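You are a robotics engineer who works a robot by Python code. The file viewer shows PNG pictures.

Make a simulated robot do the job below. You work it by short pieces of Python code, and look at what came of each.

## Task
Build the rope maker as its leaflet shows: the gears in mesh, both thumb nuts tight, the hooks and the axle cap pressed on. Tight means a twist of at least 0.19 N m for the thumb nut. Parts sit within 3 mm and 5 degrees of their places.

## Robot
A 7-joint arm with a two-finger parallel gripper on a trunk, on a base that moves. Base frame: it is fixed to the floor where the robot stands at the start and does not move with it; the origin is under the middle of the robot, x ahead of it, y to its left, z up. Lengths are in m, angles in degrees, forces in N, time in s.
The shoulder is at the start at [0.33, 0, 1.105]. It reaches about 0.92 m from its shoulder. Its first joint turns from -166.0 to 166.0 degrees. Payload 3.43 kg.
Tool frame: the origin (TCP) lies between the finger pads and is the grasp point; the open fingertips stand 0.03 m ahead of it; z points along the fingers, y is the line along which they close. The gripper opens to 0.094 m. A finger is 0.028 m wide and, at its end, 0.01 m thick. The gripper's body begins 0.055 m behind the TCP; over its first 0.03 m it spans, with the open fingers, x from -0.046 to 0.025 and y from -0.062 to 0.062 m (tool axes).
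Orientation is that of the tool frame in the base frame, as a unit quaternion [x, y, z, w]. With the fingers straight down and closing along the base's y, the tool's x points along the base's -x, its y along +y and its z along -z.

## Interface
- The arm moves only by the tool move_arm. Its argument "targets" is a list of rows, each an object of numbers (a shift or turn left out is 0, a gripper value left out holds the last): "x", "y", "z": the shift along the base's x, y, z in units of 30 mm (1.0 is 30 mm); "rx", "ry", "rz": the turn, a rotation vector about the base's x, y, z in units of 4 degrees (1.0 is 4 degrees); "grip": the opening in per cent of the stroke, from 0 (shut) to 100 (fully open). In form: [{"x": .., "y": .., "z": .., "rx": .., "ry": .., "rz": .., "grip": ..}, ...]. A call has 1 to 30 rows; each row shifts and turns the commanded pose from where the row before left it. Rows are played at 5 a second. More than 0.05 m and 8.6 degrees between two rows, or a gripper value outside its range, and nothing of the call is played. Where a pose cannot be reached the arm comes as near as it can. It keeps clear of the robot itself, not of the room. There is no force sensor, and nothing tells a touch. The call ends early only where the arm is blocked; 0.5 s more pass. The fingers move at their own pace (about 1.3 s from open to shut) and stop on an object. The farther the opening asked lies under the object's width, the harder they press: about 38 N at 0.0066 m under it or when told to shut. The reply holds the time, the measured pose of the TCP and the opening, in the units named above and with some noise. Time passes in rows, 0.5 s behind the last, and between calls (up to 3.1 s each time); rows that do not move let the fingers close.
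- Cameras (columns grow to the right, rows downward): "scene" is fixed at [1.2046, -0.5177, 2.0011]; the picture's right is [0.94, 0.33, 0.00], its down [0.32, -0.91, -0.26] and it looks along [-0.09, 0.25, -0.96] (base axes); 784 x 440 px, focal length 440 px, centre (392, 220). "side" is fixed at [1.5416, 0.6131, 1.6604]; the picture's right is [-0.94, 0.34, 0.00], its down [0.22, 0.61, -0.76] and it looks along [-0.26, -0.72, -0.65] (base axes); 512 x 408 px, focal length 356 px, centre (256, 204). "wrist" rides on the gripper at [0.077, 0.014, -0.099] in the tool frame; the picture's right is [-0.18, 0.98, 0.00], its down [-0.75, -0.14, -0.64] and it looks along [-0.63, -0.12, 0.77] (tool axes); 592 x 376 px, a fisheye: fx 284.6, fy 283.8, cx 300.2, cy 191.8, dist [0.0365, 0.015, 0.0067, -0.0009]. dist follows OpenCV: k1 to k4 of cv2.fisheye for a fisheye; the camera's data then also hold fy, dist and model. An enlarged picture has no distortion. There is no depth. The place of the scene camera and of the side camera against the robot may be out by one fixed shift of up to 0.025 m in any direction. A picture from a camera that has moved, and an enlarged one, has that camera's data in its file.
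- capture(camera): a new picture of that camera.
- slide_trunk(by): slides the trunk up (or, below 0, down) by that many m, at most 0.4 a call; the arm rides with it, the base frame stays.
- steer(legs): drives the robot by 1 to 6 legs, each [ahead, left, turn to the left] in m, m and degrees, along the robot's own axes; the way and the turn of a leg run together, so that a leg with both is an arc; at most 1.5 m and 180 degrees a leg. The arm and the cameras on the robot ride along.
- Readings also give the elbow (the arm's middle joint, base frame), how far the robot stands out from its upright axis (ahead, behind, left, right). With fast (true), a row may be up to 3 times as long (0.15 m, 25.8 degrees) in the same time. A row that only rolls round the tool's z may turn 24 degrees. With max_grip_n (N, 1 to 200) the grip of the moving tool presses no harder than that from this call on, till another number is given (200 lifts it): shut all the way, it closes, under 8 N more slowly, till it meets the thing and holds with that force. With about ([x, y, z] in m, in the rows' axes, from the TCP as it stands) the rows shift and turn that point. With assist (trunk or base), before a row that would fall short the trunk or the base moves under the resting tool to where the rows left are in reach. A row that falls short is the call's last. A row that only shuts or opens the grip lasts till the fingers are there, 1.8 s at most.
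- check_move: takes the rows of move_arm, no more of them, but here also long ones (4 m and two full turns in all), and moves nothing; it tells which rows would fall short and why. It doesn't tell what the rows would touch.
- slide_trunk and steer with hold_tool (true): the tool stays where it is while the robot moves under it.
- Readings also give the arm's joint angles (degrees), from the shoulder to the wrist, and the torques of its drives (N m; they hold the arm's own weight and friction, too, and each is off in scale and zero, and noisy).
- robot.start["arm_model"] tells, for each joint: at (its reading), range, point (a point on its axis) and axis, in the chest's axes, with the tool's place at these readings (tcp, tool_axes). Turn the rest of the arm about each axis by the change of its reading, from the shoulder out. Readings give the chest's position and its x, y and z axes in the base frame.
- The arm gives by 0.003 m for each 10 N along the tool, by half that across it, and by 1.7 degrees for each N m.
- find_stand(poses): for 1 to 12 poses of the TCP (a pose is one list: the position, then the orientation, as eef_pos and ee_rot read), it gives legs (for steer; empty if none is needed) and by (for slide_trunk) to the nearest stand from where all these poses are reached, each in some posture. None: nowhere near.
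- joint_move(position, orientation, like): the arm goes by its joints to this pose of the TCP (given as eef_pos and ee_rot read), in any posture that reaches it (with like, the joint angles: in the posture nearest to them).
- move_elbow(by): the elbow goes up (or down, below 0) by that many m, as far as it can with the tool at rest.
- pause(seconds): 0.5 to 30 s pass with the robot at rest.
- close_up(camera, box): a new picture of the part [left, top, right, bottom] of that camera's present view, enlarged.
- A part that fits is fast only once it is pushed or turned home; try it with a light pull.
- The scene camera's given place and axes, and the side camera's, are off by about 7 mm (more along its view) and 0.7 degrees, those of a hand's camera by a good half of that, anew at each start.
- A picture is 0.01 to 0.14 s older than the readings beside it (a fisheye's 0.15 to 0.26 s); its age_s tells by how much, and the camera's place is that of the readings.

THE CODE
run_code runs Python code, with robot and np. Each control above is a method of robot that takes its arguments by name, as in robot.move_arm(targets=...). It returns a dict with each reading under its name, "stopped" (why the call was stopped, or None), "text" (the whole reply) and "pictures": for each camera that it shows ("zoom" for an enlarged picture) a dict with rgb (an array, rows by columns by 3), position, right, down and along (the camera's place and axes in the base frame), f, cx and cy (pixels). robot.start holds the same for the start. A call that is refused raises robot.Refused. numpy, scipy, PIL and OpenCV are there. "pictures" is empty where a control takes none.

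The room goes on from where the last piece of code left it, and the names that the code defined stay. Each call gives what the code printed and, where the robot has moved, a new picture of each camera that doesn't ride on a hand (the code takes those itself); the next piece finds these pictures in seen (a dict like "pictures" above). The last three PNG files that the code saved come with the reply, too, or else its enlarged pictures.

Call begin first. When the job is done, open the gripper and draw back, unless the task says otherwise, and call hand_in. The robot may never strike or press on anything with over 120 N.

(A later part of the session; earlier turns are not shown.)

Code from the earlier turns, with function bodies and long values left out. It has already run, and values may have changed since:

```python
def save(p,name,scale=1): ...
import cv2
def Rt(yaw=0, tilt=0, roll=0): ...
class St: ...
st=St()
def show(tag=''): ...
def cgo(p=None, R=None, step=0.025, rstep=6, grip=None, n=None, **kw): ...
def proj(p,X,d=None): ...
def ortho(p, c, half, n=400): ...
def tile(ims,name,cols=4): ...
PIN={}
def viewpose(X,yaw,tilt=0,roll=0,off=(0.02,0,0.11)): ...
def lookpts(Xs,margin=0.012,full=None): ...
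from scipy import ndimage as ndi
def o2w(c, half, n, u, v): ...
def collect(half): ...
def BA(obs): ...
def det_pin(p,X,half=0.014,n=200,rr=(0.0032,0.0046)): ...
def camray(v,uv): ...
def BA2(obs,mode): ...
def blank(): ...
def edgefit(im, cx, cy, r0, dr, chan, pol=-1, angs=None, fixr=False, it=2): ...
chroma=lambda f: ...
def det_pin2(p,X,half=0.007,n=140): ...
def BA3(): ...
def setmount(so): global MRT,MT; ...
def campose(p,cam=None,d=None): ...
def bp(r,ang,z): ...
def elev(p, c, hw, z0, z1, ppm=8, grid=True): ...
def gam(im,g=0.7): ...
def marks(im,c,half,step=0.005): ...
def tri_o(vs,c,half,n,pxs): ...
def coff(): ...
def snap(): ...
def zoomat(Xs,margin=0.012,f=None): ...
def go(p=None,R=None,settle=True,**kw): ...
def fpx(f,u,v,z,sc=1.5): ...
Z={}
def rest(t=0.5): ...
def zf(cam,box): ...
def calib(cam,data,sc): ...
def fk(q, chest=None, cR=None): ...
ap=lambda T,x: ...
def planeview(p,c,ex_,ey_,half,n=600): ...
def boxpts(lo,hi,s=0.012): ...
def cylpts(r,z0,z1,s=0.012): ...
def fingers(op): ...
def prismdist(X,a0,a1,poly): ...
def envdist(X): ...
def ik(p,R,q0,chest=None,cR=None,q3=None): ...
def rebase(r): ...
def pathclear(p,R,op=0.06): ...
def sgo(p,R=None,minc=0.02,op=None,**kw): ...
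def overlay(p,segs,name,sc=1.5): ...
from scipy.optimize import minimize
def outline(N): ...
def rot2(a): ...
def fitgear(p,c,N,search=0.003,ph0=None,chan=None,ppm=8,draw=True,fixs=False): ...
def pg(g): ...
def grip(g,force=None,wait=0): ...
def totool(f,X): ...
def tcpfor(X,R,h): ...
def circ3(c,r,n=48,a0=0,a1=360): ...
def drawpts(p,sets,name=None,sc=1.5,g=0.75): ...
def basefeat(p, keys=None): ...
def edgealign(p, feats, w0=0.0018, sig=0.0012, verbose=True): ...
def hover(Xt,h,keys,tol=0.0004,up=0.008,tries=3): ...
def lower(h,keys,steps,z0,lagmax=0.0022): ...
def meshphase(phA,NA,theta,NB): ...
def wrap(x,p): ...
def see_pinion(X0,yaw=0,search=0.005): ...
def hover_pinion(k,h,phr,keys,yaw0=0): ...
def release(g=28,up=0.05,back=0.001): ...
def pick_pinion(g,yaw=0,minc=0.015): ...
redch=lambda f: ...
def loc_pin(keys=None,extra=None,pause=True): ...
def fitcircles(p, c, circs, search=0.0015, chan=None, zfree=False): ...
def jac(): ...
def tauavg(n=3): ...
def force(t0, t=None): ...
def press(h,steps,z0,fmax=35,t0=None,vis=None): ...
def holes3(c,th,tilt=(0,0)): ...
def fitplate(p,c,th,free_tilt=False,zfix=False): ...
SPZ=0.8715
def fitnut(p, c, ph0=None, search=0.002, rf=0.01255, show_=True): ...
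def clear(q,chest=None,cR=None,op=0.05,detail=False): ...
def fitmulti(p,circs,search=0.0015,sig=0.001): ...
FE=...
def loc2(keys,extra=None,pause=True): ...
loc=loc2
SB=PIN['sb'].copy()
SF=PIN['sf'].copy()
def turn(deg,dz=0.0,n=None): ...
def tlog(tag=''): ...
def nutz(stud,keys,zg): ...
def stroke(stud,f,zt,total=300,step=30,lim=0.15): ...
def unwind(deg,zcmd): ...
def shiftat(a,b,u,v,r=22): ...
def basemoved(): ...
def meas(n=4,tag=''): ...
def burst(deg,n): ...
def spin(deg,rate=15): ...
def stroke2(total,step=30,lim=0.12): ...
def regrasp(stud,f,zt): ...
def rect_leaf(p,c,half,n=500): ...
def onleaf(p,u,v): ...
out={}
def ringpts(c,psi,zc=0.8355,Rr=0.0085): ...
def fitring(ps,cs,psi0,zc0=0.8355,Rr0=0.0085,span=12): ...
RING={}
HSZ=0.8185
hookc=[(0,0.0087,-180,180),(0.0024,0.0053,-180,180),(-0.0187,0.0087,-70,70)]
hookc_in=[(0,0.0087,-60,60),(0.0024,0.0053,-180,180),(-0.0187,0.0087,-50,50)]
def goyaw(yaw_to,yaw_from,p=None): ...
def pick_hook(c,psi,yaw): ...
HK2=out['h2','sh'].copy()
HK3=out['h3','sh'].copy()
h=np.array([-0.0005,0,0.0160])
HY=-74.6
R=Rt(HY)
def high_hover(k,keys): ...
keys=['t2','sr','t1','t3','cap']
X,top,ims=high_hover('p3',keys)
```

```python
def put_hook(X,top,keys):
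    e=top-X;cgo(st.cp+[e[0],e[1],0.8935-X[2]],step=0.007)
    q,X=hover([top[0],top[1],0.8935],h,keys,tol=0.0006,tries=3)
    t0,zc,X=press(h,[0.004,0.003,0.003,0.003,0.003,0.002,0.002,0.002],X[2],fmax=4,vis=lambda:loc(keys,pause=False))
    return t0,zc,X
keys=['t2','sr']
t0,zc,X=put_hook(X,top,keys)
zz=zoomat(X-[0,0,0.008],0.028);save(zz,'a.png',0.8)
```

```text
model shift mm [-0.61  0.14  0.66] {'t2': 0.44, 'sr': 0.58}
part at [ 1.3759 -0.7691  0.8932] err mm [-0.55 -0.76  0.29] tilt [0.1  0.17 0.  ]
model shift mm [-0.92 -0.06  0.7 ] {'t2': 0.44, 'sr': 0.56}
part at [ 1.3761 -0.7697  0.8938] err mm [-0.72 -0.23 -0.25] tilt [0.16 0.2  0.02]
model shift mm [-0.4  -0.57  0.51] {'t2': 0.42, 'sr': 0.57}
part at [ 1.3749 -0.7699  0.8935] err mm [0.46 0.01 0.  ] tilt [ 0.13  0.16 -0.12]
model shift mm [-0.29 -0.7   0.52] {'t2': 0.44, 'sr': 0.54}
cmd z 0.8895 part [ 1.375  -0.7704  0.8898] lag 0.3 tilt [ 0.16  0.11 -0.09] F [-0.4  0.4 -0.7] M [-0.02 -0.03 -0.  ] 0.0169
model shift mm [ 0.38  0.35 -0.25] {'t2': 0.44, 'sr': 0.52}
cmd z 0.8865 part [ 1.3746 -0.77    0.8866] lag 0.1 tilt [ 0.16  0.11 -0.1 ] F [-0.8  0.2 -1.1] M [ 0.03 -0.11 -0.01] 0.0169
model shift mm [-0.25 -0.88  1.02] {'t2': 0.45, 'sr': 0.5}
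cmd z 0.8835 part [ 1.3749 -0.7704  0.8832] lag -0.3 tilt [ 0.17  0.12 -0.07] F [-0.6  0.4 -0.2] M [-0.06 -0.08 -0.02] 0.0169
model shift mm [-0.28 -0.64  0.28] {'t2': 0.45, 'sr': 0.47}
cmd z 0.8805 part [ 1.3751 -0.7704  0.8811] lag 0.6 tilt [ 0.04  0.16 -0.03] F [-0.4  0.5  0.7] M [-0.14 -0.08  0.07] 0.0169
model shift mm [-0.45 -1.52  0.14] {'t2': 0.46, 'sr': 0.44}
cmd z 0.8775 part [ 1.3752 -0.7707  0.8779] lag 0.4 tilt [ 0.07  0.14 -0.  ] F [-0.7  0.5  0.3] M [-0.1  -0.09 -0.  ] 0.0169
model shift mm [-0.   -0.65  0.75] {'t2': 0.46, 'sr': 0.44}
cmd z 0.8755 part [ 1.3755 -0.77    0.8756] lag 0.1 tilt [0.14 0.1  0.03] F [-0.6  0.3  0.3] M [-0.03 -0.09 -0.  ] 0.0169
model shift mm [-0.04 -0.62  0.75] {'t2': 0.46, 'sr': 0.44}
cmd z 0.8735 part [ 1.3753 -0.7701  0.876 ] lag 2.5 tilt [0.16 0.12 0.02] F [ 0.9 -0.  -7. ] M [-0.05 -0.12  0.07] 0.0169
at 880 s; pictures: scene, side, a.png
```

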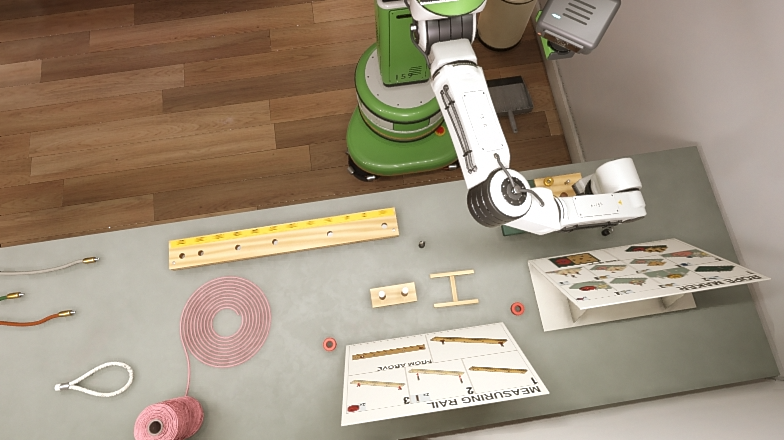

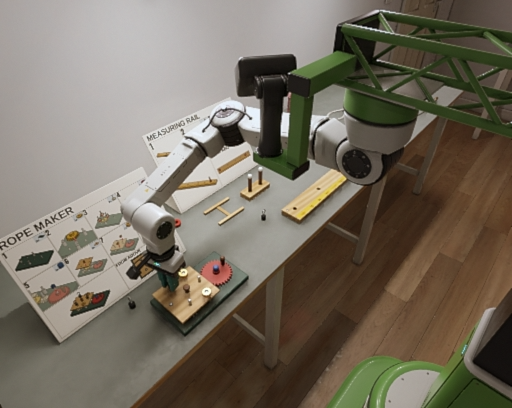

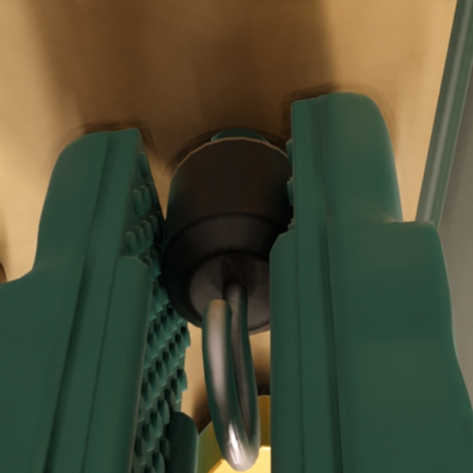

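```python
def press_pull(t0,zc,X,keys):
    z_stop=X[2];vis=lambda:loc(keys,pause=False)
    t0,zc,X=press(h,[0.002,0.002,0.0015,0.0015,0.0015],zc,fmax=24,t0=t0,vis=vis);zp=X[2];qa=zoomat(X-[0,0,0.008],0.028)
    cgo(st.cp+[0,0,zp-zc],step=0.003);zc=zp;print('--- pull')
    t0,zc,X=press(h,[-0.0015,-0.0015,-0.0012,-0.001],zc,t0=t0,vis=vis);qb=zoomat(X-[0,0,0.008],0.028)
    return zp,zc,X,[qa['rgb'],qb['rgb']]
zp,zc,X,ims=press_pull(t0,zc,X,keys);tile([gam(i,0.6)[::1,::1] for i in ims],'a.png')
```

```text
model shift mm [-0.   -0.69  0.75] {'t2': 0.46, 'sr': 0.44}
cmd z 0.8715 part [ 1.3754 -0.7701  0.8759] lag 4.4 tilt [0.15 0.14 0.02] F [  2.   -0.8 -10.7] M [ 0.03 -0.06  0.03] 0.0169
model shift mm [ 0.05 -0.76  0.94] {'t2': 0.46, 'sr': 0.44}
cmd z 0.8695 part [ 1.3754 -0.77    0.8757] lag 6.2 tilt [0.15 0.15 0.01] F [  1.4  -0.6 -15.1] M [-0.   -0.38  0.01] 0.0169
model shift mm [-0.   -0.68  0.79] {'t2': 0.46, 'sr': 0.45}
cmd z 0.8680 part [ 1.3753 -0.7701  0.8759] lag 7.9 tilt [ 0.12 -0.    0.01] F [  0.4  -0.2 -17.4] M [ 0.04 -0.13  0.04] 0.0169
model shift mm [-0.78 -0.11 -0.15] {'t2': 0.46, 'sr': 0.31}
cmd z 0.8665 part [ 1.3762 -0.7706  0.8768] lag 10.3 tilt [0.12 0.   0.  ] F [  1.6  -0.1 -22. ] M [-0.11 -0.09 -0.02] 0.0169
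model shift mm [ 0.02 -0.71  0.79] {'t2': 0.46, 'sr': 0.45}
cmd z 0.8650 part [ 1.3754 -0.7701  0.8757] lag 10.7 tilt [ 0.12 -0.03 -0.  ] F [  1.3  -0.6 -24. ] M [ 0.02 -0.15  0.03] 0.0172
--- pull
model shift mm [-0.69 -1.51  0.28] {'t2': 0.46, 'sr': 0.44}
cmd z 0.8772 part [ 1.3749 -0.7702  0.877 ] lag -0.1 tilt [ 0.2   0.23 -0.11] F [-0.  -0.7  1.5] M [ 0.03 -0.01  0.03] 0.0172
model shift mm [-0.66 -1.52  0.37] {'t2': 0.45, 'sr': 0.44}
cmd z 0.8787 part [ 1.3749 -0.7701  0.877 ] lag -1.7 tilt [ 0.21  0.22 -0.11] F [ 0.6 -0.9  4.8] M [-0.02  0.09  0.04] 0.0172
model shift mm [-0.65 -1.55  0.36] {'t2': 0.45, 'sr': 0.43}
cmd z 0.8799 part [ 1.375  -0.7702  0.8771] lag -2.8 tilt [ 0.22  0.22 -0.11] F [ 0.5 -0.4  7.9] M [-0.14  0.1   0.01] 0.0172
model shift mm [-0.24 -0.79  0.06] {'t2': 0.46, 'sr': 0.48}
cmd z 0.8809 part [ 1.375  -0.7698  0.8813] lag 0.4 tilt [ 0.08  0.14 -0.02] F [-0.2  0.2 -0.3] M [-0.04  0.01 -0.03] 0.0172
at 894 s; pictures: scene, side, a.png
```

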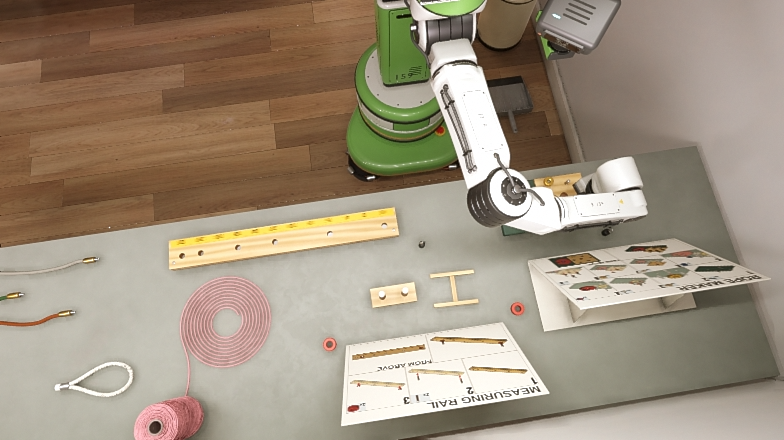

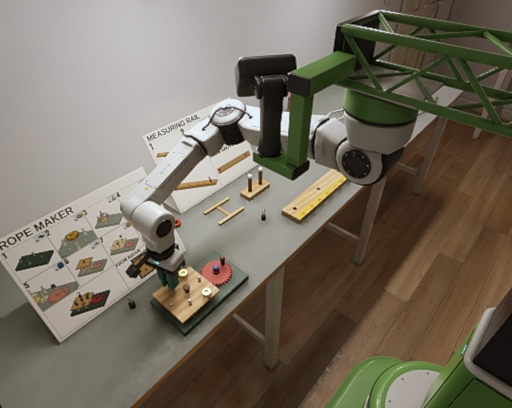

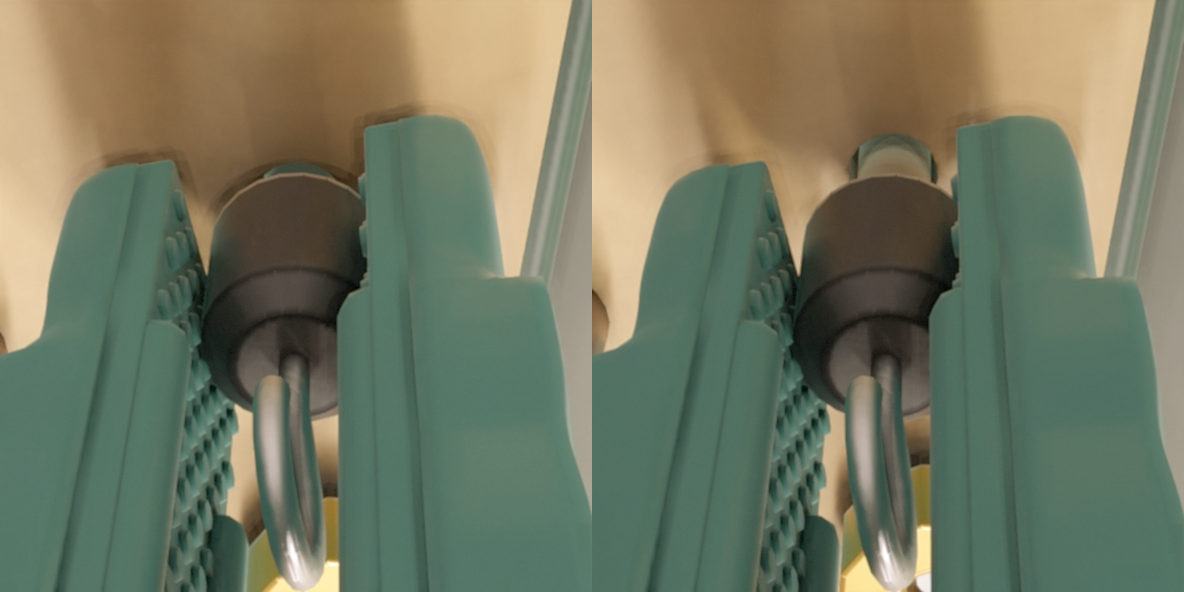

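```python
def press_pull(t0,zc,zstop,keys):
    vis=lambda:loc(keys,pause=False)
    t0,zc,X=press(h,[zc-(zstop-0.002),0.003,0.003,0.002],zc,fmax=21,t0=t0,vis=vis);zp=X[2]
    cgo(st.cp+[0,0,zstop-zc],step=0.003);zc=zstop;print('--- pull')
    t0,zc,X=press(h,[-0.0015,-0.0013],zc,t0=t0,vis=vis);qb=zoomat(X-[0,0,0.008],0.028);lag=X[2]-zc
    print('--- press again');t0,zc,X=press(h,[0.0028+0.003,0.003,0.003],zc,fmax=21,t0=t0,vis=vis);qa=zoomat(X-[0,0,0.008],0.028)
    cgo(st.cp+[0,0,zstop-0.0005-zc],step=0.003)
    return lag,[qb['rgb'],qa['rgb']]
lag,ims=press_pull(t0,zc,0.8758,keys);tile([gam(i,0.6) for i in ims],'a.png')
```

```text
model shift mm [-0.31  0.03  0.59] {'t2': 0.46, 'sr': 0.44}
cmd z 0.8738 part [ 1.3751 -0.7701  0.8752] lag 1.4 tilt [ 0.2   0.1  -0.01] F [-0.1  0.1 -5.4] M [-0.07 -0.14  0.01] 0.0172
model shift mm [-0.31  0.07  0.59] {'t2': 0.45, 'sr': 0.44}
cmd z 0.8708 part [ 1.3751 -0.77    0.8754] lag 4.6 tilt [ 0.19  0.12 -0.03] F [  1.6  -0.  -10.7] M [-0.06 -0.13  0.02] 0.0172
model shift mm [-0.29  0.04  0.49] {'t2': 0.46, 'sr': 0.45}
cmd z 0.8678 part [ 1.3752 -0.77    0.8754] lag 7.6 tilt [ 0.18  0.14 -0.04] F [  3.1  -0.2 -17.9] M [-0.05 -0.17 -0.01] 0.0172
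model shift mm [-0.29  0.    0.54] {'t2': 0.46, 'sr': 0.45}
cmd z 0.8658 part [ 1.3753 -0.77    0.8754] lag 9.6 tilt [ 0.19  0.15 -0.05] F [  3.1  -0.8 -22.4] M [-0.   -0.34  0.02] 0.0172
--- pull
model shift mm [ 0.45 -1.35  1.53] {'t2': 0.45, 'sr': 0.45}
cmd z 0.8773 part [ 1.3749 -0.7701  0.877 ] lag -0.3 tilt [ 0.23  0.09 -0.06] F [-0.2 -0.6  1.1] M [-0.03  0.01 -0.  ] 0.0172
model shift mm [-0.38 -0.67  0.33] {'t2': 0.45, 'sr': 0.33}
cmd z 0.8786 part [ 1.3758 -0.7709  0.8782] lag -0.4 tilt [ 0.25  0.08 -0.06] F [-0.1 -0.6  4.7] M [-0.06 -0.01 -0.03] 0.0172
--- press again
model shift mm [-1.01 -0.41  0.51] {'t2': 0.46, 'sr': 0.44}
cmd z 0.8728 part [ 1.3749 -0.7701  0.8756] lag 2.8 tilt [ 0.16  0.27 -0.03] F [ 0.8 -1.2 -5.5] M [-0.02 -0.03  0.02] 0.0172
model shift mm [-1.   -0.42  0.52] {'t2': 0.46, 'sr': 0.44}
cmd z 0.8698 part [ 1.3748 -0.7701  0.8755] lag 5.7 tilt [ 0.12  0.17 -0.03] F [ -0.2  -0.9 -12.2] M [-0.02 -0.09 -0.02] 0.0172
model shift mm [-1.04 -0.42  0.49] {'t2': 0.46, 'sr': 0.44}
cmd z 0.8668 part [ 1.3749 -0.7701  0.8755] lag 8.7 tilt [ 0.11  0.23 -0.05] F [  2.1  -0.9 -21.9] M [-0.01 -0.09  0.01] 0.0172
at 911 s; pictures: scene, side, a.png
```

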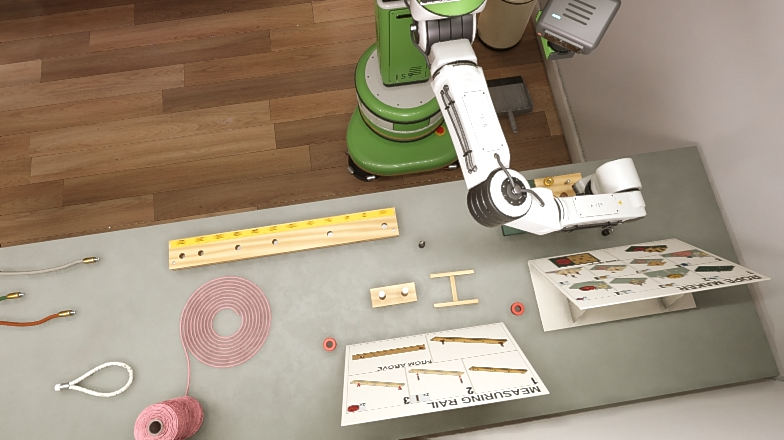

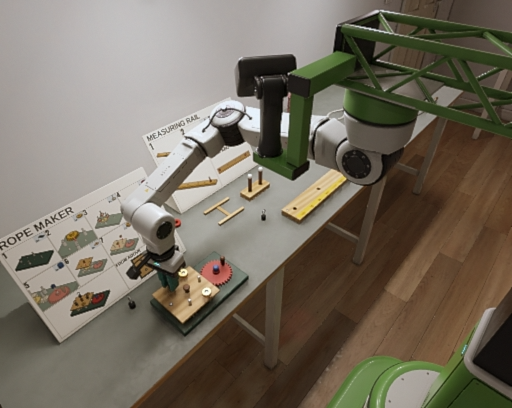

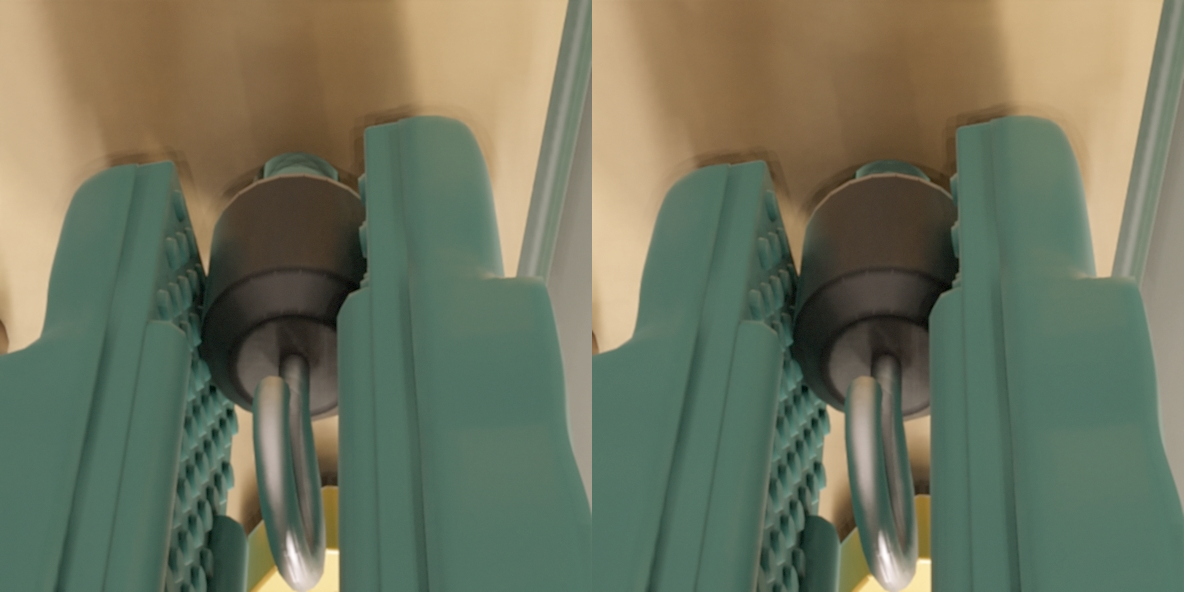

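```python
release(30,0.075,0.0);sgo([1.468,-0.82,0.975],Rt(6.8),rstep=8);rest();sgo([HK3[0],HK3[1],0.94]);print(clear(st.q,op=st.open,detail=True))
h,ims=pick_hook(HK3,96.8,6.8);h=h+[-0.0005,0,0.0009];print(h,clear(st.q,op=st.open,detail=True))
sgo([HK3[0],HK3[1],0.975]);R=Rt(HY);sgo([1.40,-0.70,0.975],R,rstep=8);rest()
X,top,ims2=high_hover('p2',['t2','sr']);tile(ims+[cv2.resize(i,(474,474),interpolation=cv2.INTER_AREA) for i in ims2],'a.png',2)
```

```text
{'hand-L1': 0.078, 'fore-L1': 0.104, 'elb-L1': 0.141, 'elb-table': 0.198}
ring psi,zc,R [ 97.1 842.5   3.8] score 0.84
[ 1.4686 -0.837   0.8185] 0.5870133237386674
open [ 1.0518  0.2612 15.4424] 0.6842099740644589 [ 1.4683 -0.8372  0.8339]
closed [ 0.5139  0.022  15.3541] 0.5705572743477889 0.0171
lifted [-0.2255  0.1353 15.3988] 0.46854315558853266
ring psi,zc,R [ 90.7 863.8   7.8] score 0.93
[0.0003 0.     0.0163] {'hand-L1': 0.041, 'fore-L1': 0.068, 'elb-L1': 0.12, 'elb-table': 0.142}
model shift mm [-1.02 -0.24 -1.17] {'t2': 0.69, 'sr': 0.64}
model shift mm [ 0.07  0.37 -0.17] {'t': 0.47}
spindle top vs pin [ 0.07  0.37 -0.17] hook [ 1.3764 -0.6931  0.9152] err [-1.61  1.27]
at 932 s; pictures: scene, side, a.png
```

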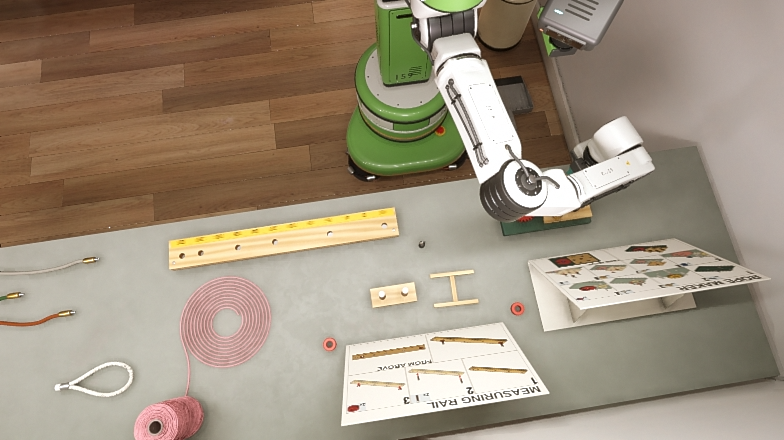

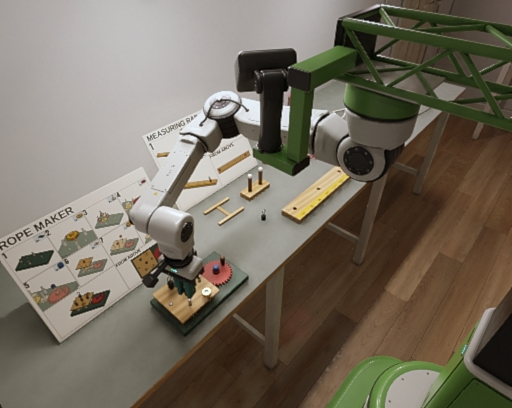

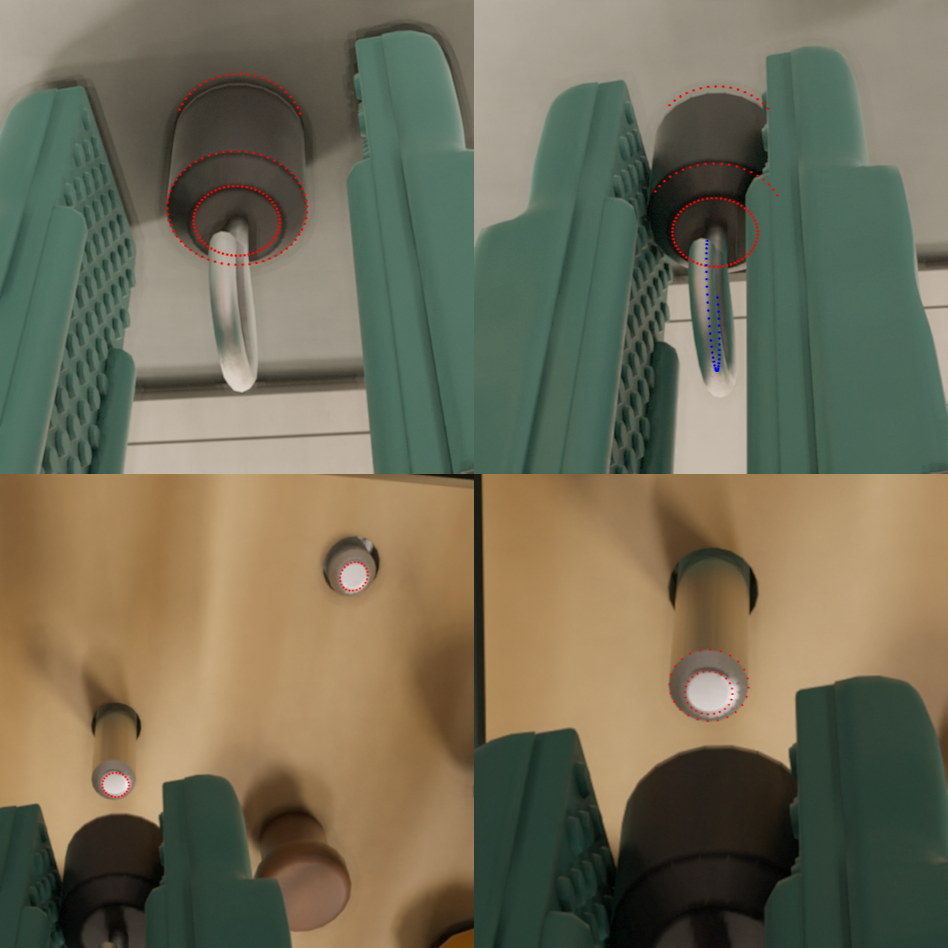

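```python
hn=np.array([-0.0005,0,0.0162]);X=X+st.tR@(hn-h);h=hn
def put_hook(X,top,keys,tol=0.0008):
    e=top-X;cgo(st.cp+[e[0],e[1],0.8935-X[2]],step=0.007)
    q,X=hover([top[0],top[1],0.8935],h,keys,tol=tol,tries=2)
    t0,zc,X=press(h,[0.004,0.003,0.004,0.004,0.003,0.002,0.002],X[2],fmax=4,vis=lambda:loc(keys,pause=False))
    return t0,zc,X
keys=['sr']
t0,zc,X=put_hook(X,top,keys)
zz=zoomat(X-[0,0,0.008],0.028);save(zz,'a.png',0.8)
```

```text
model shift mm [-0.44  0.02 -0.2 ] {'sr': 0.44}
part at [ 1.3738 -0.6917  0.8926] err mm [ 0.91 -0.14  0.94] tilt [0.03 0.19 0.19]
model shift mm [-1.11  0.37  0.65] {'sr': 0.45}
part at [ 1.3752 -0.6916  0.8922] err mm [-0.47 -0.24  1.29] tilt [0.01 0.27 0.24]
model shift mm [-0.47 -0.63 -0.04] {'sr': 0.44}
cmd z 0.8882 part [ 1.3754 -0.6919  0.8891] lag 0.9 tilt [-0.03  0.27  0.2 ] F [-0.  -0.4 -0.1] M [ 0.07 -0.02 -0.07] 0.0171
model shift mm [-1.07 -0.46  0.14] {'sr': 0.44}
cmd z 0.8852 part [ 1.3752 -0.6916  0.8866] lag 1.4 tilt [-0.02  0.23  0.07] F [-1.5 -0.4  0.4] M [ 0.03 -0.03 -0.02] 0.0171
model shift mm [-0.84  0.12 -0.14] {'sr': 0.43}
cmd z 0.8812 part [ 1.3752 -0.6914  0.8823] lag 1.1 tilt [0.09 0.33 0.22] F [-0.8  0.4  0.6] M [-0.1  -0.14 -0.02] 0.0171
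model shift mm [-0.6   0.21  0.79] {'sr': 0.43}
cmd z 0.8772 part [ 1.3751 -0.6917  0.8775] lag 0.3 tilt [0.04 0.25 0.25] F [-0.8 -0.4  0.7] M [ 0.05 -0.02  0.02] 0.0171
model shift mm [-0.29  0.1   0.7 ] {'sr': 0.43}
cmd z 0.8742 part [ 1.3757 -0.6918  0.8759] lag 1.7 tilt [-0.14  0.    0.19] F [-2.3  1.1 -4.3] M [ 0.1   0.04 -0.  ] 0.0171
at 945 s; pictures: scene, side, a.png
```

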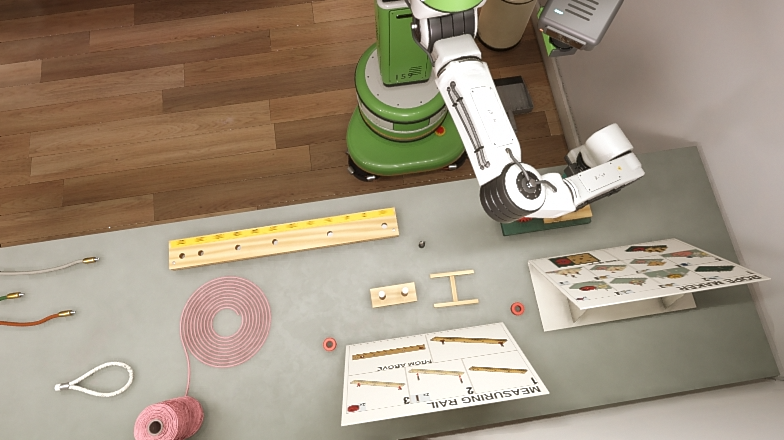

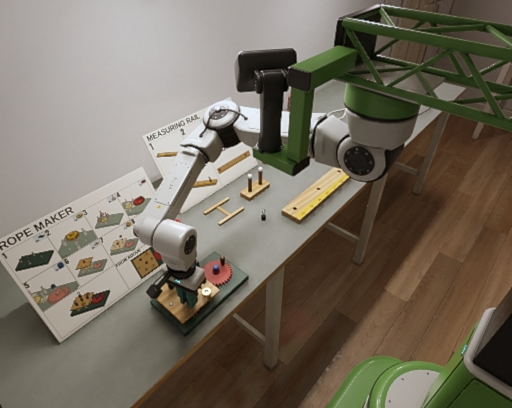

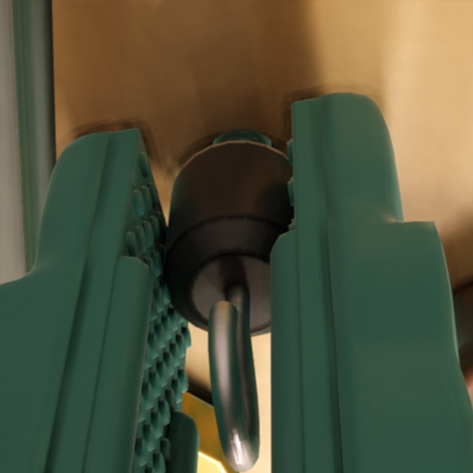

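```python
lag,ims=press_pull(t0,zc,0.8753,keys);tile([gam(i,0.6)[100:400,100:500] for i in ims],'a.png')
```

```text
model shift mm [-0.26  0.13  0.69] {'sr': 0.43}
cmd z 0.8733 part [ 1.3757 -0.692   0.8758] lag 2.5 tilt [-0.02 -0.06  0.2 ] F [-4.   0.6 -7.7] M [-0.03 -0.13 -0.01] 0.0171
model shift mm [-0.25  0.14  0.74] {'sr': 0.43}
cmd z 0.8703 part [ 1.3757 -0.692   0.8757] lag 5.4 tilt [-0.05  0.    0.19] F [ -1.2   0.9 -15.1] M [-0.05  0.12 -0.03] 0.0171
model shift mm [-0.23  0.1   0.73] {'sr': 0.43}
cmd z 0.8673 part [ 1.3757 -0.6919  0.8758] lag 8.5 tilt [-0.06  0.02  0.18] F [ -0.6   0.3 -22.8] M [ 0.06  0.05 -0.03] 0.0171
--- pull
model shift mm [-1.02  0.    1.06] {'sr': 0.44}
cmd z 0.8768 part [ 1.3755 -0.692   0.8768] lag 0.0 tilt [-0.03  0.15  0.24] F [-2.9  0.1  1.2] M [-0.05  0.04 -0.02] 0.0171
model shift mm [-1.11 -0.21  0.2 ] {'sr': 0.42}
cmd z 0.8781 part [ 1.3756 -0.6918  0.8781] lag 0.0 tilt [-0.02  0.08  0.24] F [-3.8  0.1  1.4] M [-0.07  0.03 -0.02] 0.0171
--- press again
model shift mm [-1.14 -0.57  0.24] {'sr': 0.42}
cmd z 0.8723 part [ 1.3759 -0.6917  0.8776] lag 5.3 tilt [0.15 0.14 0.24] F [-2.3 -0.2 -7.7] M [-0.01  0.03 -0.04] 0.0171
model shift mm [-1.16 -0.53  0.21] {'sr': 0.43}
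cmd z 0.8693 part [ 1.3759 -0.6917  0.8777] lag 8.4 tilt [0.13 0.21 0.23] F [ -1.1   0.  -15.7] M [ 0.04 -0.08 -0.03] 0.0171
model shift mm [-1.14 -0.6   0.25] {'sr': 0.43}
cmd z 0.8663 part [ 1.3759 -0.6917  0.8776] lag 11.3 tilt [0.12 0.24 0.22] F [  1.1  -0.5 -23. ] M [ 0.13  0.04 -0.01] 0.0171
at 960 s; pictures: scene, side, a.png
```

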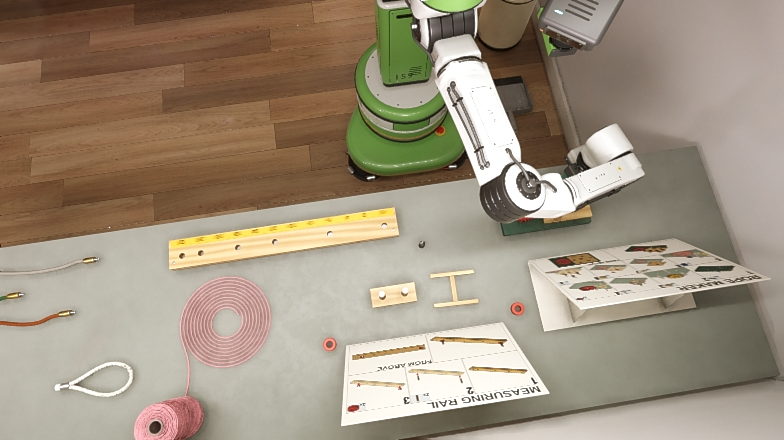

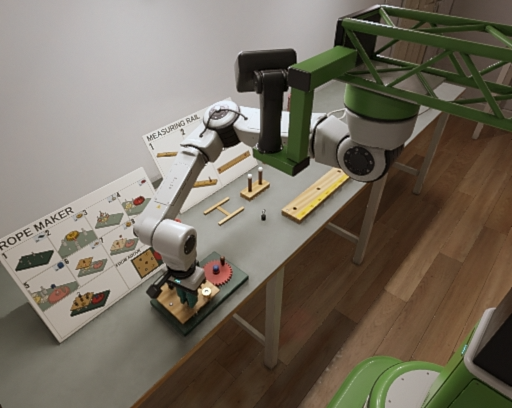

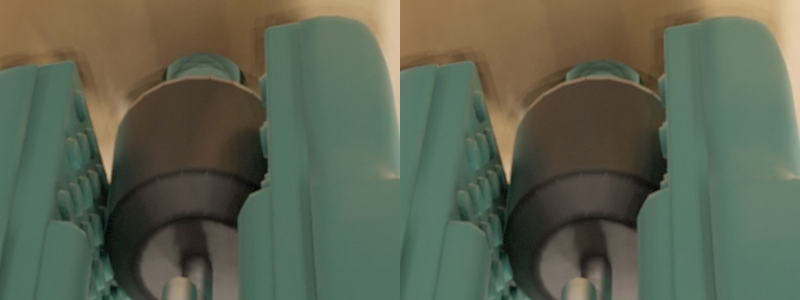

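```python
def pulltest(t0,steps=(0.0025,0.0008,0.0007,0.0007,0.0007),fstop=3.5):
    P0=st.cp.copy();ims=[];ok=False
    for dz in steps:
        cgo(st.cp+[0,0,dz],n=1);w=force(t0,tauavg(3));f=snap();X=f['tp']+f['tR']@h
        print('up %.1f'%((st.cp-P0)[2]*1000),'z %.4f'%X[2],'F',np.round(w[:3],1));ims.append(gam(zoomat(X-[0,0,0.008],0.028)['rgb'],0.6)[100:300,180:420])
        if w[2]>fstop: ok=True;break
    cgo(P0,step=0.002)
    for dz in (0.004,0.003,0.0015):
        cgo(st.cp-[0,0,dz],step=0.002);w=force(t0,tauavg(2));print('press F',np.round(w[:3],1))
        if w[2]<-21: break
    f=snap();X=f['tp']+f['tR']@h;print(X);ims.append(gam(zoomat(X-[0,0,0.008],0.028)['rgb'],0.6)[100:300,180:420])
    cgo(P0,step=0.003);return ok,ims
ok,ims=pulltest(t0);print(ok);tile(ims,'a.png',6)
```

```text
up 2.5 z 0.8786 F [-4.9  0.   1.5]
up 3.3 z 0.8788 F [-4.6  0.4  1.7]
up 4.0 z 0.8788 F [-4.3 -0.2  1.9]
up 4.7 z 0.8789 F [-3.9  0.2  3.7]
press F [ -1.7   0.  -13.5]
press F [  0.    1.9 -21. ]
press F [  1.1   1.9 -24.5]
[ 1.3751 -0.692   0.8763]
True
at 973 s; pictures: scene, side, a.png
```

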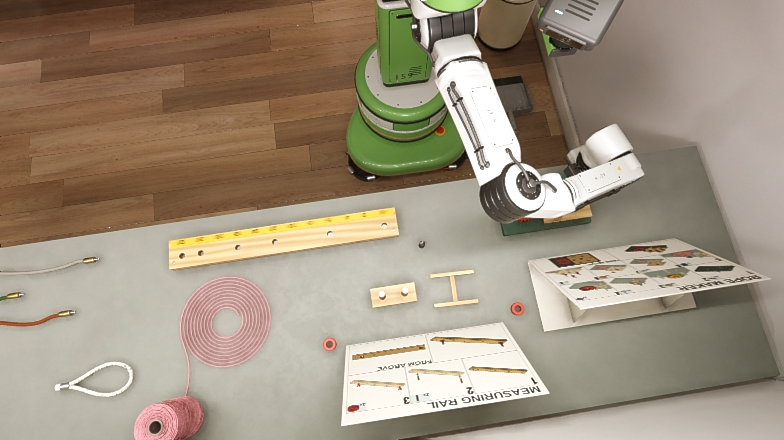

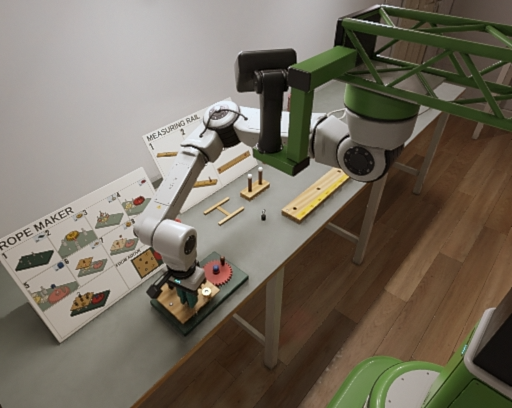

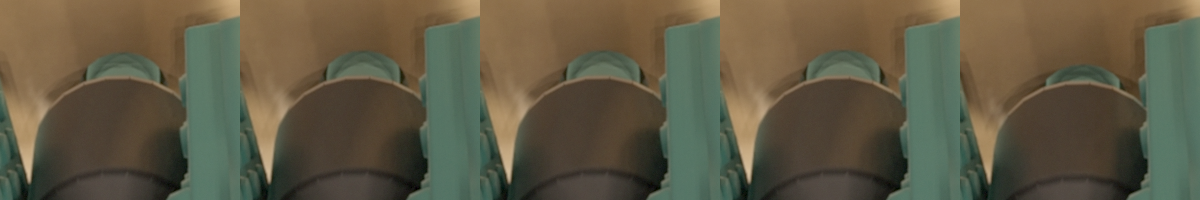

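```python
ok,ims=pulltest(t0,steps=(0.0045,0.0007,0.0006,0.0005),fstop=5.5);print(ok);tile(ims,'a.png',6)
```

```text
up 4.5 z 0.8775 F [-4.7  0.2  5.5]
press F [ -2.   -0.6 -11. ]
press F [ -0.2  -0.2 -19. ]
press F [  0.4   0.1 -22.9]
[ 1.3743 -0.6917  0.8759]
True
at 982 s; pictures: scene, side, a.png
```

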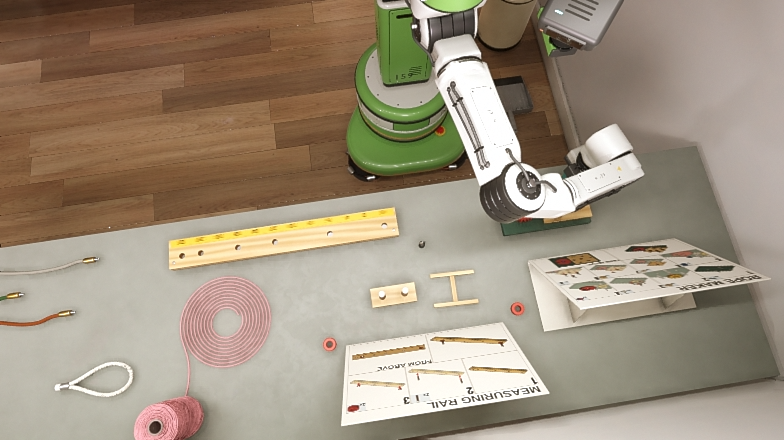

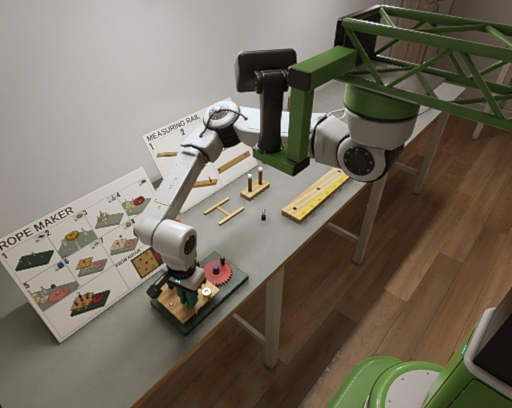

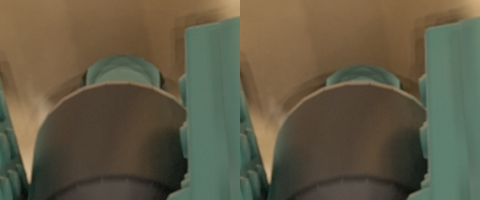

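```python
cgo(st.cp+[0,0,0.0005]);release(30,0.075,0.0);sgo([1.37,-0.70,0.98]);sgo([1.1,-0.77,0.98]);rest()
HK1=np.array([0.951,-0.799,0.8175])
sgo([0.955,-0.83,0.925],Rt(0),grip=70,rstep=8);f=rest();Z['h1a']=zoomat(HK1+[0,0,0.005],0.03);show();print(st.elbow)
sgo([0.955,-0.80,0.925],Rt(-90),rstep=8);f=rest();Z['h1b']=zoomat(HK1+[0,0,0.005],0.03)
tile([gam(marks(ortho(Z[k],HK1,0.03,480),None,0.03)) for k in ('h1a','h1b')],'a.png',2)
```

```text
t 991.7 p [ 0.9545 -0.8303  0.9251] yaw -0.08 z-ax [-0.0027  0.0007 -1.    ] open 0.0658 q [  58.2   98.7 -121.2  109.2  -91.8   57.9 -130.8] stopped None
[ 0.7289 -0.6678  1.3094]
at 995 s; pictures: scene, side, a.png
```

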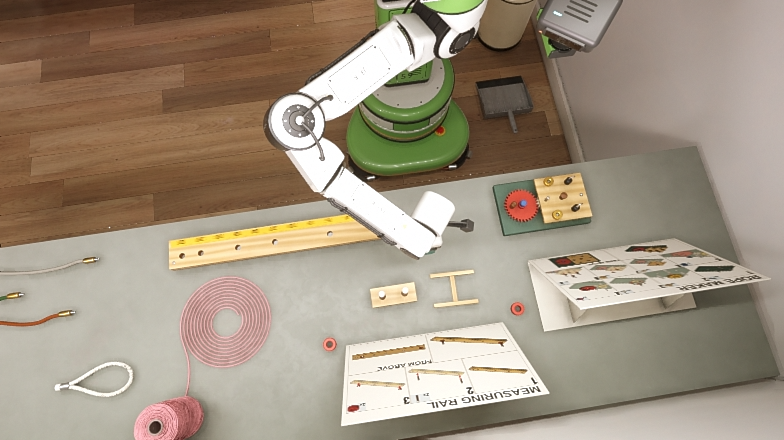

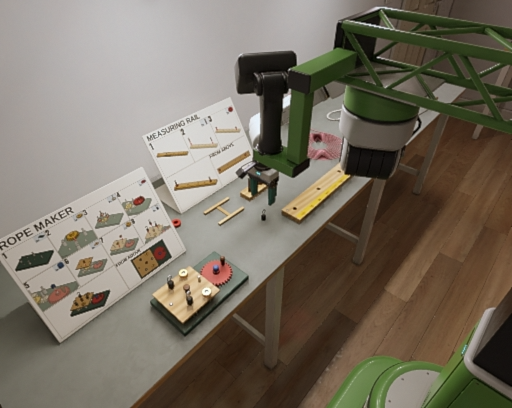

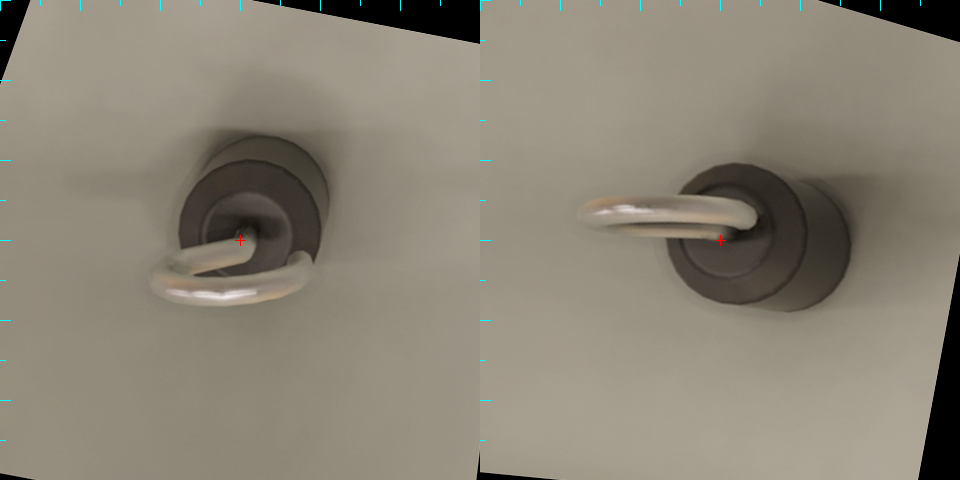

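```python
vs=[Z['h1a'],Z['h1b']]
sh,res=tri_o(vs,HK1,0.03,480,[(250,230),(257,233)]);tp_,res2=tri_o(vs,HK1,0.03,480,[(301,262),(268,218)]);d=tp_-sh;psi=np.degrees(np.arctan2(d[1],d[0]));print(sh,res,tp_,res2,psi)
x=fitring(vs,[sh,sh],psi,0.836,0.0078,9);psi=(psi+x[0])/2
h,ims=pick_hook(sh,psi,psi-90);print(h)
sgo([sh[0],sh[1],0.975]);R=Rt(HY);sgo([1.28,-0.735,0.975],R);rest()
h=np.array([h[0]-0.0007,0,h[2]+0.0009])
FE['n1']=[(np.r_[SB[:2],0.864],0.0125,60,300)];FE['n2']=[(np.r_[SF[:2],0.864],0.0125,60,300)]
X,top,ims2=high_hover('p1',['t1','n1','n2']);tile(ims+[cv2.resize(i,(474,474),interpolation=cv2.INTER_AREA) for i in ims2],'a.png',2)
```

```text
[ 0.9522 -0.7981  0.8156] [0.2 0.2] [ 0.9599 -0.798   0.8316] [0.23 0.23] 0.7852371481166684
ring psi,zc,R [  2.8 836.5   7.5] score 0.71
ring psi,zc,R [  1.8 837.1   7.6] score 0.75
[ 0.9533 -0.7984  0.8185] 0.6557485455810544
open [ 1.5032  0.6213 14.7164] 0.6629111736273388 [ 0.953  -0.7984  0.8332]
closed [ 1.1382  0.2179 15.107 ] 0.5849849034238858 0.0169
lifted [ 0.9988  0.5365 14.9109] 0.491724276692536
ring psi,zc,R [  2.  865.2   6.5] score 0.87
[0.0013 0.     0.0149]
model shift mm [-0.05  0.47  0.14] {'t1': 0.65, 'n1': 0.66, 'n2': 0.5}
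model shift mm [ 0.12  0.02 -0.23] {'t': 0.42}
spindle top vs pin [ 0.12  0.02 -0.23] hook [ 1.3074 -0.7325  0.9141] err [0.12 0.89]
at 1010 s; pictures: scene, side, a.png
```

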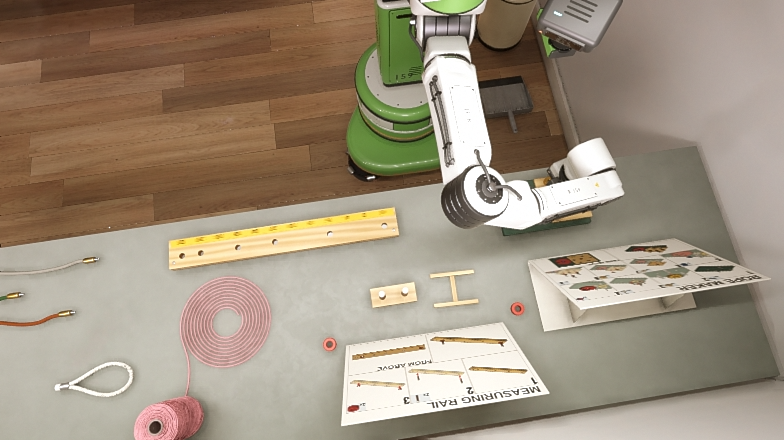

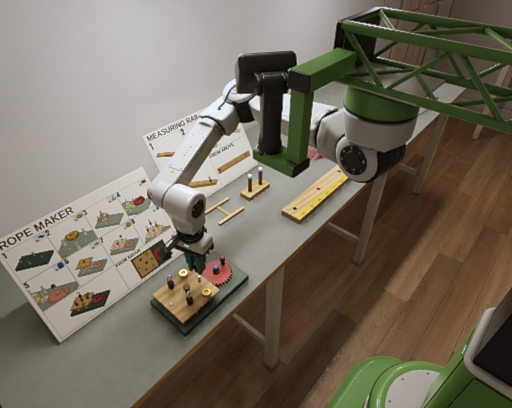

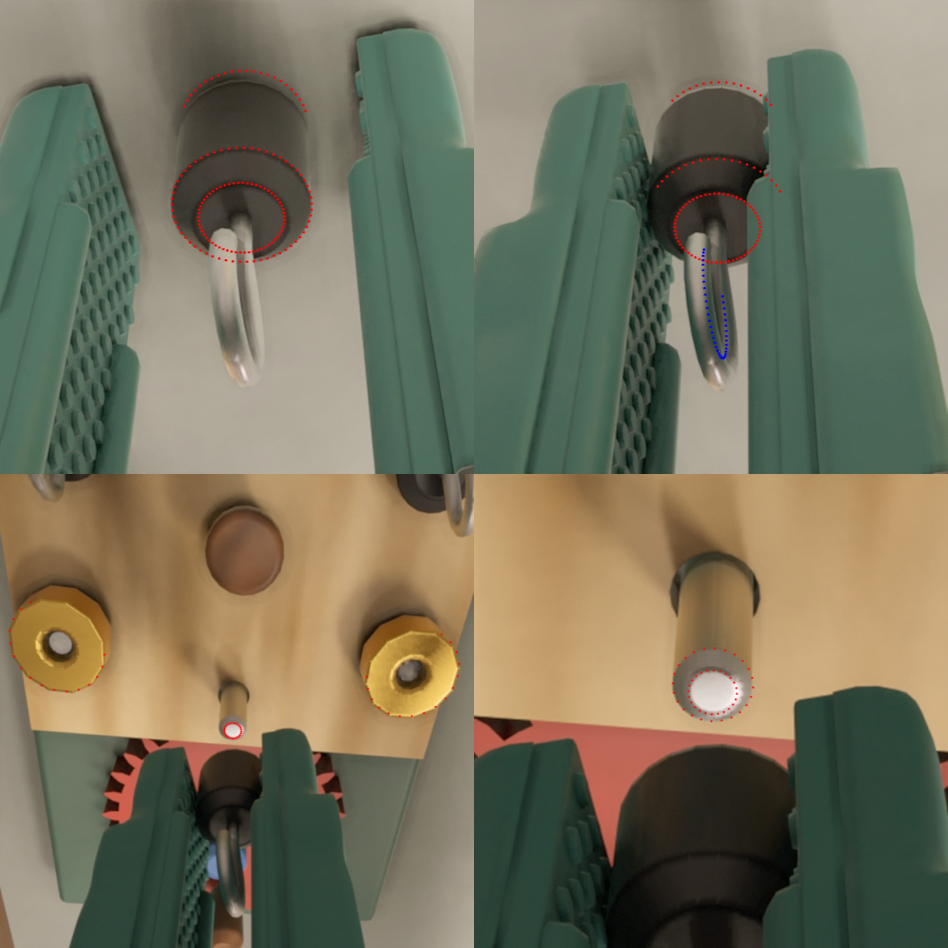

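```python
keys=['n1','n2']
t0,zc,X=put_hook(X,top,keys)
zz=zoomat(X-[0,0,0.008],0.028);save(zz,'a.png',0.8)
```

```text
model shift mm [-0.46 -0.17  0.56] {'n1': 0.71, 'n2': 0.62}
part at [ 1.3077 -0.731   0.8931] err mm [-0.1  -0.56  0.43] tilt [0.1  0.19 0.05]
model shift mm [ 0.18 -0.08 -0.08] {'n1': 0.67, 'n2': 0.59}
cmd z 0.8891 part [ 1.3077 -0.7316  0.8892] lag 0.2 tilt [0.25 0.16 0.13] F [-0.2 -0.4  0.1] M [0.1  0.02 0.  ] 0.0169
model shift mm [-0.14 -0.59 -0.04] {'n1': 0.7, 'n2': 0.62}
cmd z 0.8861 part [ 1.3069 -0.7316  0.8868] lag 0.7 tilt [0.17 0.17 0.05] F [-0.7 -0.4 -0.7] M [ 0.13 -0.01 -0.03] 0.0169
model shift mm [0.1  0.3  0.17] {'n1': 0.72, 'n2': 0.62}
cmd z 0.8821 part [ 1.3073 -0.7318  0.8826] lag 0.5 tilt [0.07 0.19 0.11] F [-0.4  0.6 -1.3] M [-0.06 -0.03  0.02] 0.0169
model shift mm [-0.34  0.08  0.55] {'n1': 0.72, 'n2': 0.64}
cmd z 0.8781 part [ 1.3076 -0.7314  0.8782] lag 0.1 tilt [0.19 0.22 0.03] F [-0.1  0.6 -0.5] M [-0.08  0.06  0.02] 0.0169
model shift mm [-0.56 -0.19  0.25] {'n1': 0.72, 'n2': 0.65}
cmd z 0.8751 part [ 1.3084 -0.7319  0.8771] lag 2.0 tilt [0.15 0.16 0.07] F [-0.7 -0.3 -3.1] M [ 0.06  0.07 -0.05] 0.0169
model shift mm [0.06 0.37 0.37] {'n1': 0.72, 'n2': 0.63}
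cmd z 0.8731 part [ 1.3079 -0.7316  0.8765] lag 3.4 tilt [0.04 0.   0.08] F [-1.8  0.5 -9.5] M [-0.05 -0.04 -0.02] 0.0169
at 1023 s; pictures: scene, side, a.png
```

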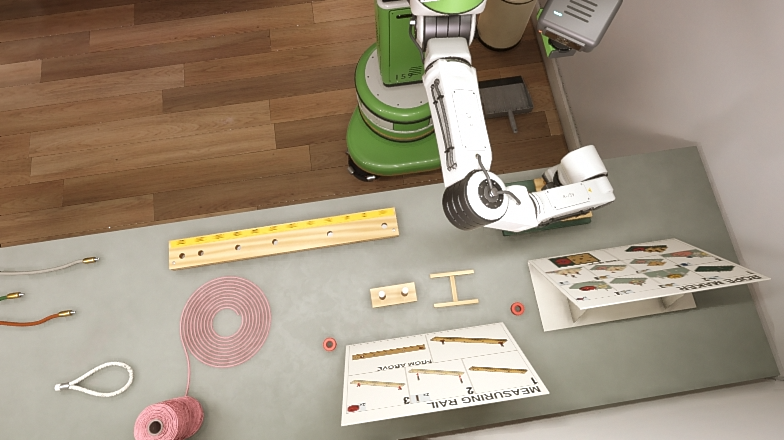

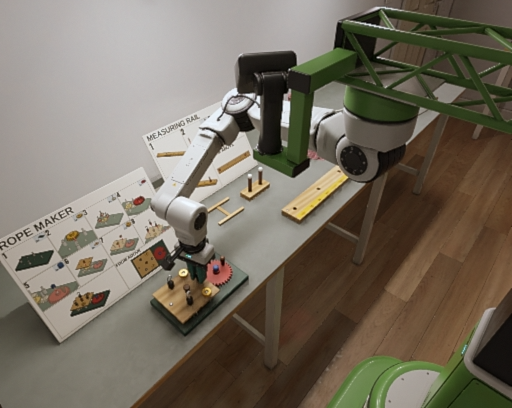

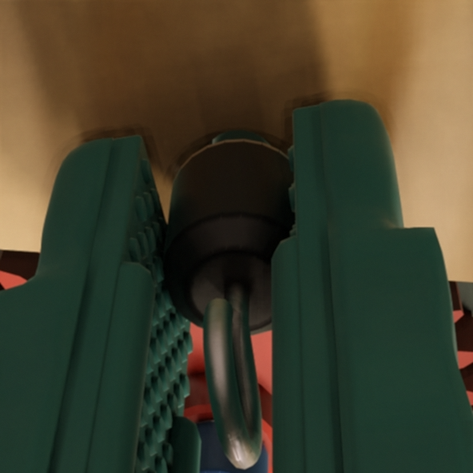

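```python
t0,zc,X=press(h,[0.003,0.002,0.001],zc,fmax=21,t0=t0,vis=lambda:loc(keys,pause=False))
cgo(st.cp+[0,0,0.8755-zc],step=0.003)
ok,ims=pulltest(t0,steps=(0.0035,0.0007,0.0006,0.0005,0.0005),fstop=4.8);print(ok);tile(ims,'a.png',6)
```

```text
model shift mm [0.03 0.33 0.45] {'n1': 0.72, 'n2': 0.63}
cmd z 0.8701 part [ 1.308  -0.7316  0.8764] lag 6.4 tilt [0.04 0.12 0.06] F [  2.3  -1.  -17.2] M [ 0.09  0.09 -0.01] 0.0169
model shift mm [-0.48  0.09  0.11] {'n1': 0.72, 'n2': 0.65}
cmd z 0.8681 part [ 1.3086 -0.7318  0.8772] lag 9.1 tilt [ 0.04  0.26 -0.08] F [  3.6   1.6 -22.8] M [-0.02  0.1  -0.  ] 0.0169
up 3.5 z 0.8779 F [-2.8  0.2  0.2]
up 4.2 z 0.8785 F [-0.4 -0.7  4.1]
up 4.8 z 0.8785 F [-0.8 -0.4  3.9]
up 5.3 z 0.8790 F [-3.3 -0.4  7.4]
press F [ -1.   -0.2 -15. ]
press F [  0.6  -0.4 -20.9]
press F [  0.9  -0.1 -23.4]
[ 1.307  -0.731   0.8771]
True
at 1041 s; pictures: scene, side, a.png
```

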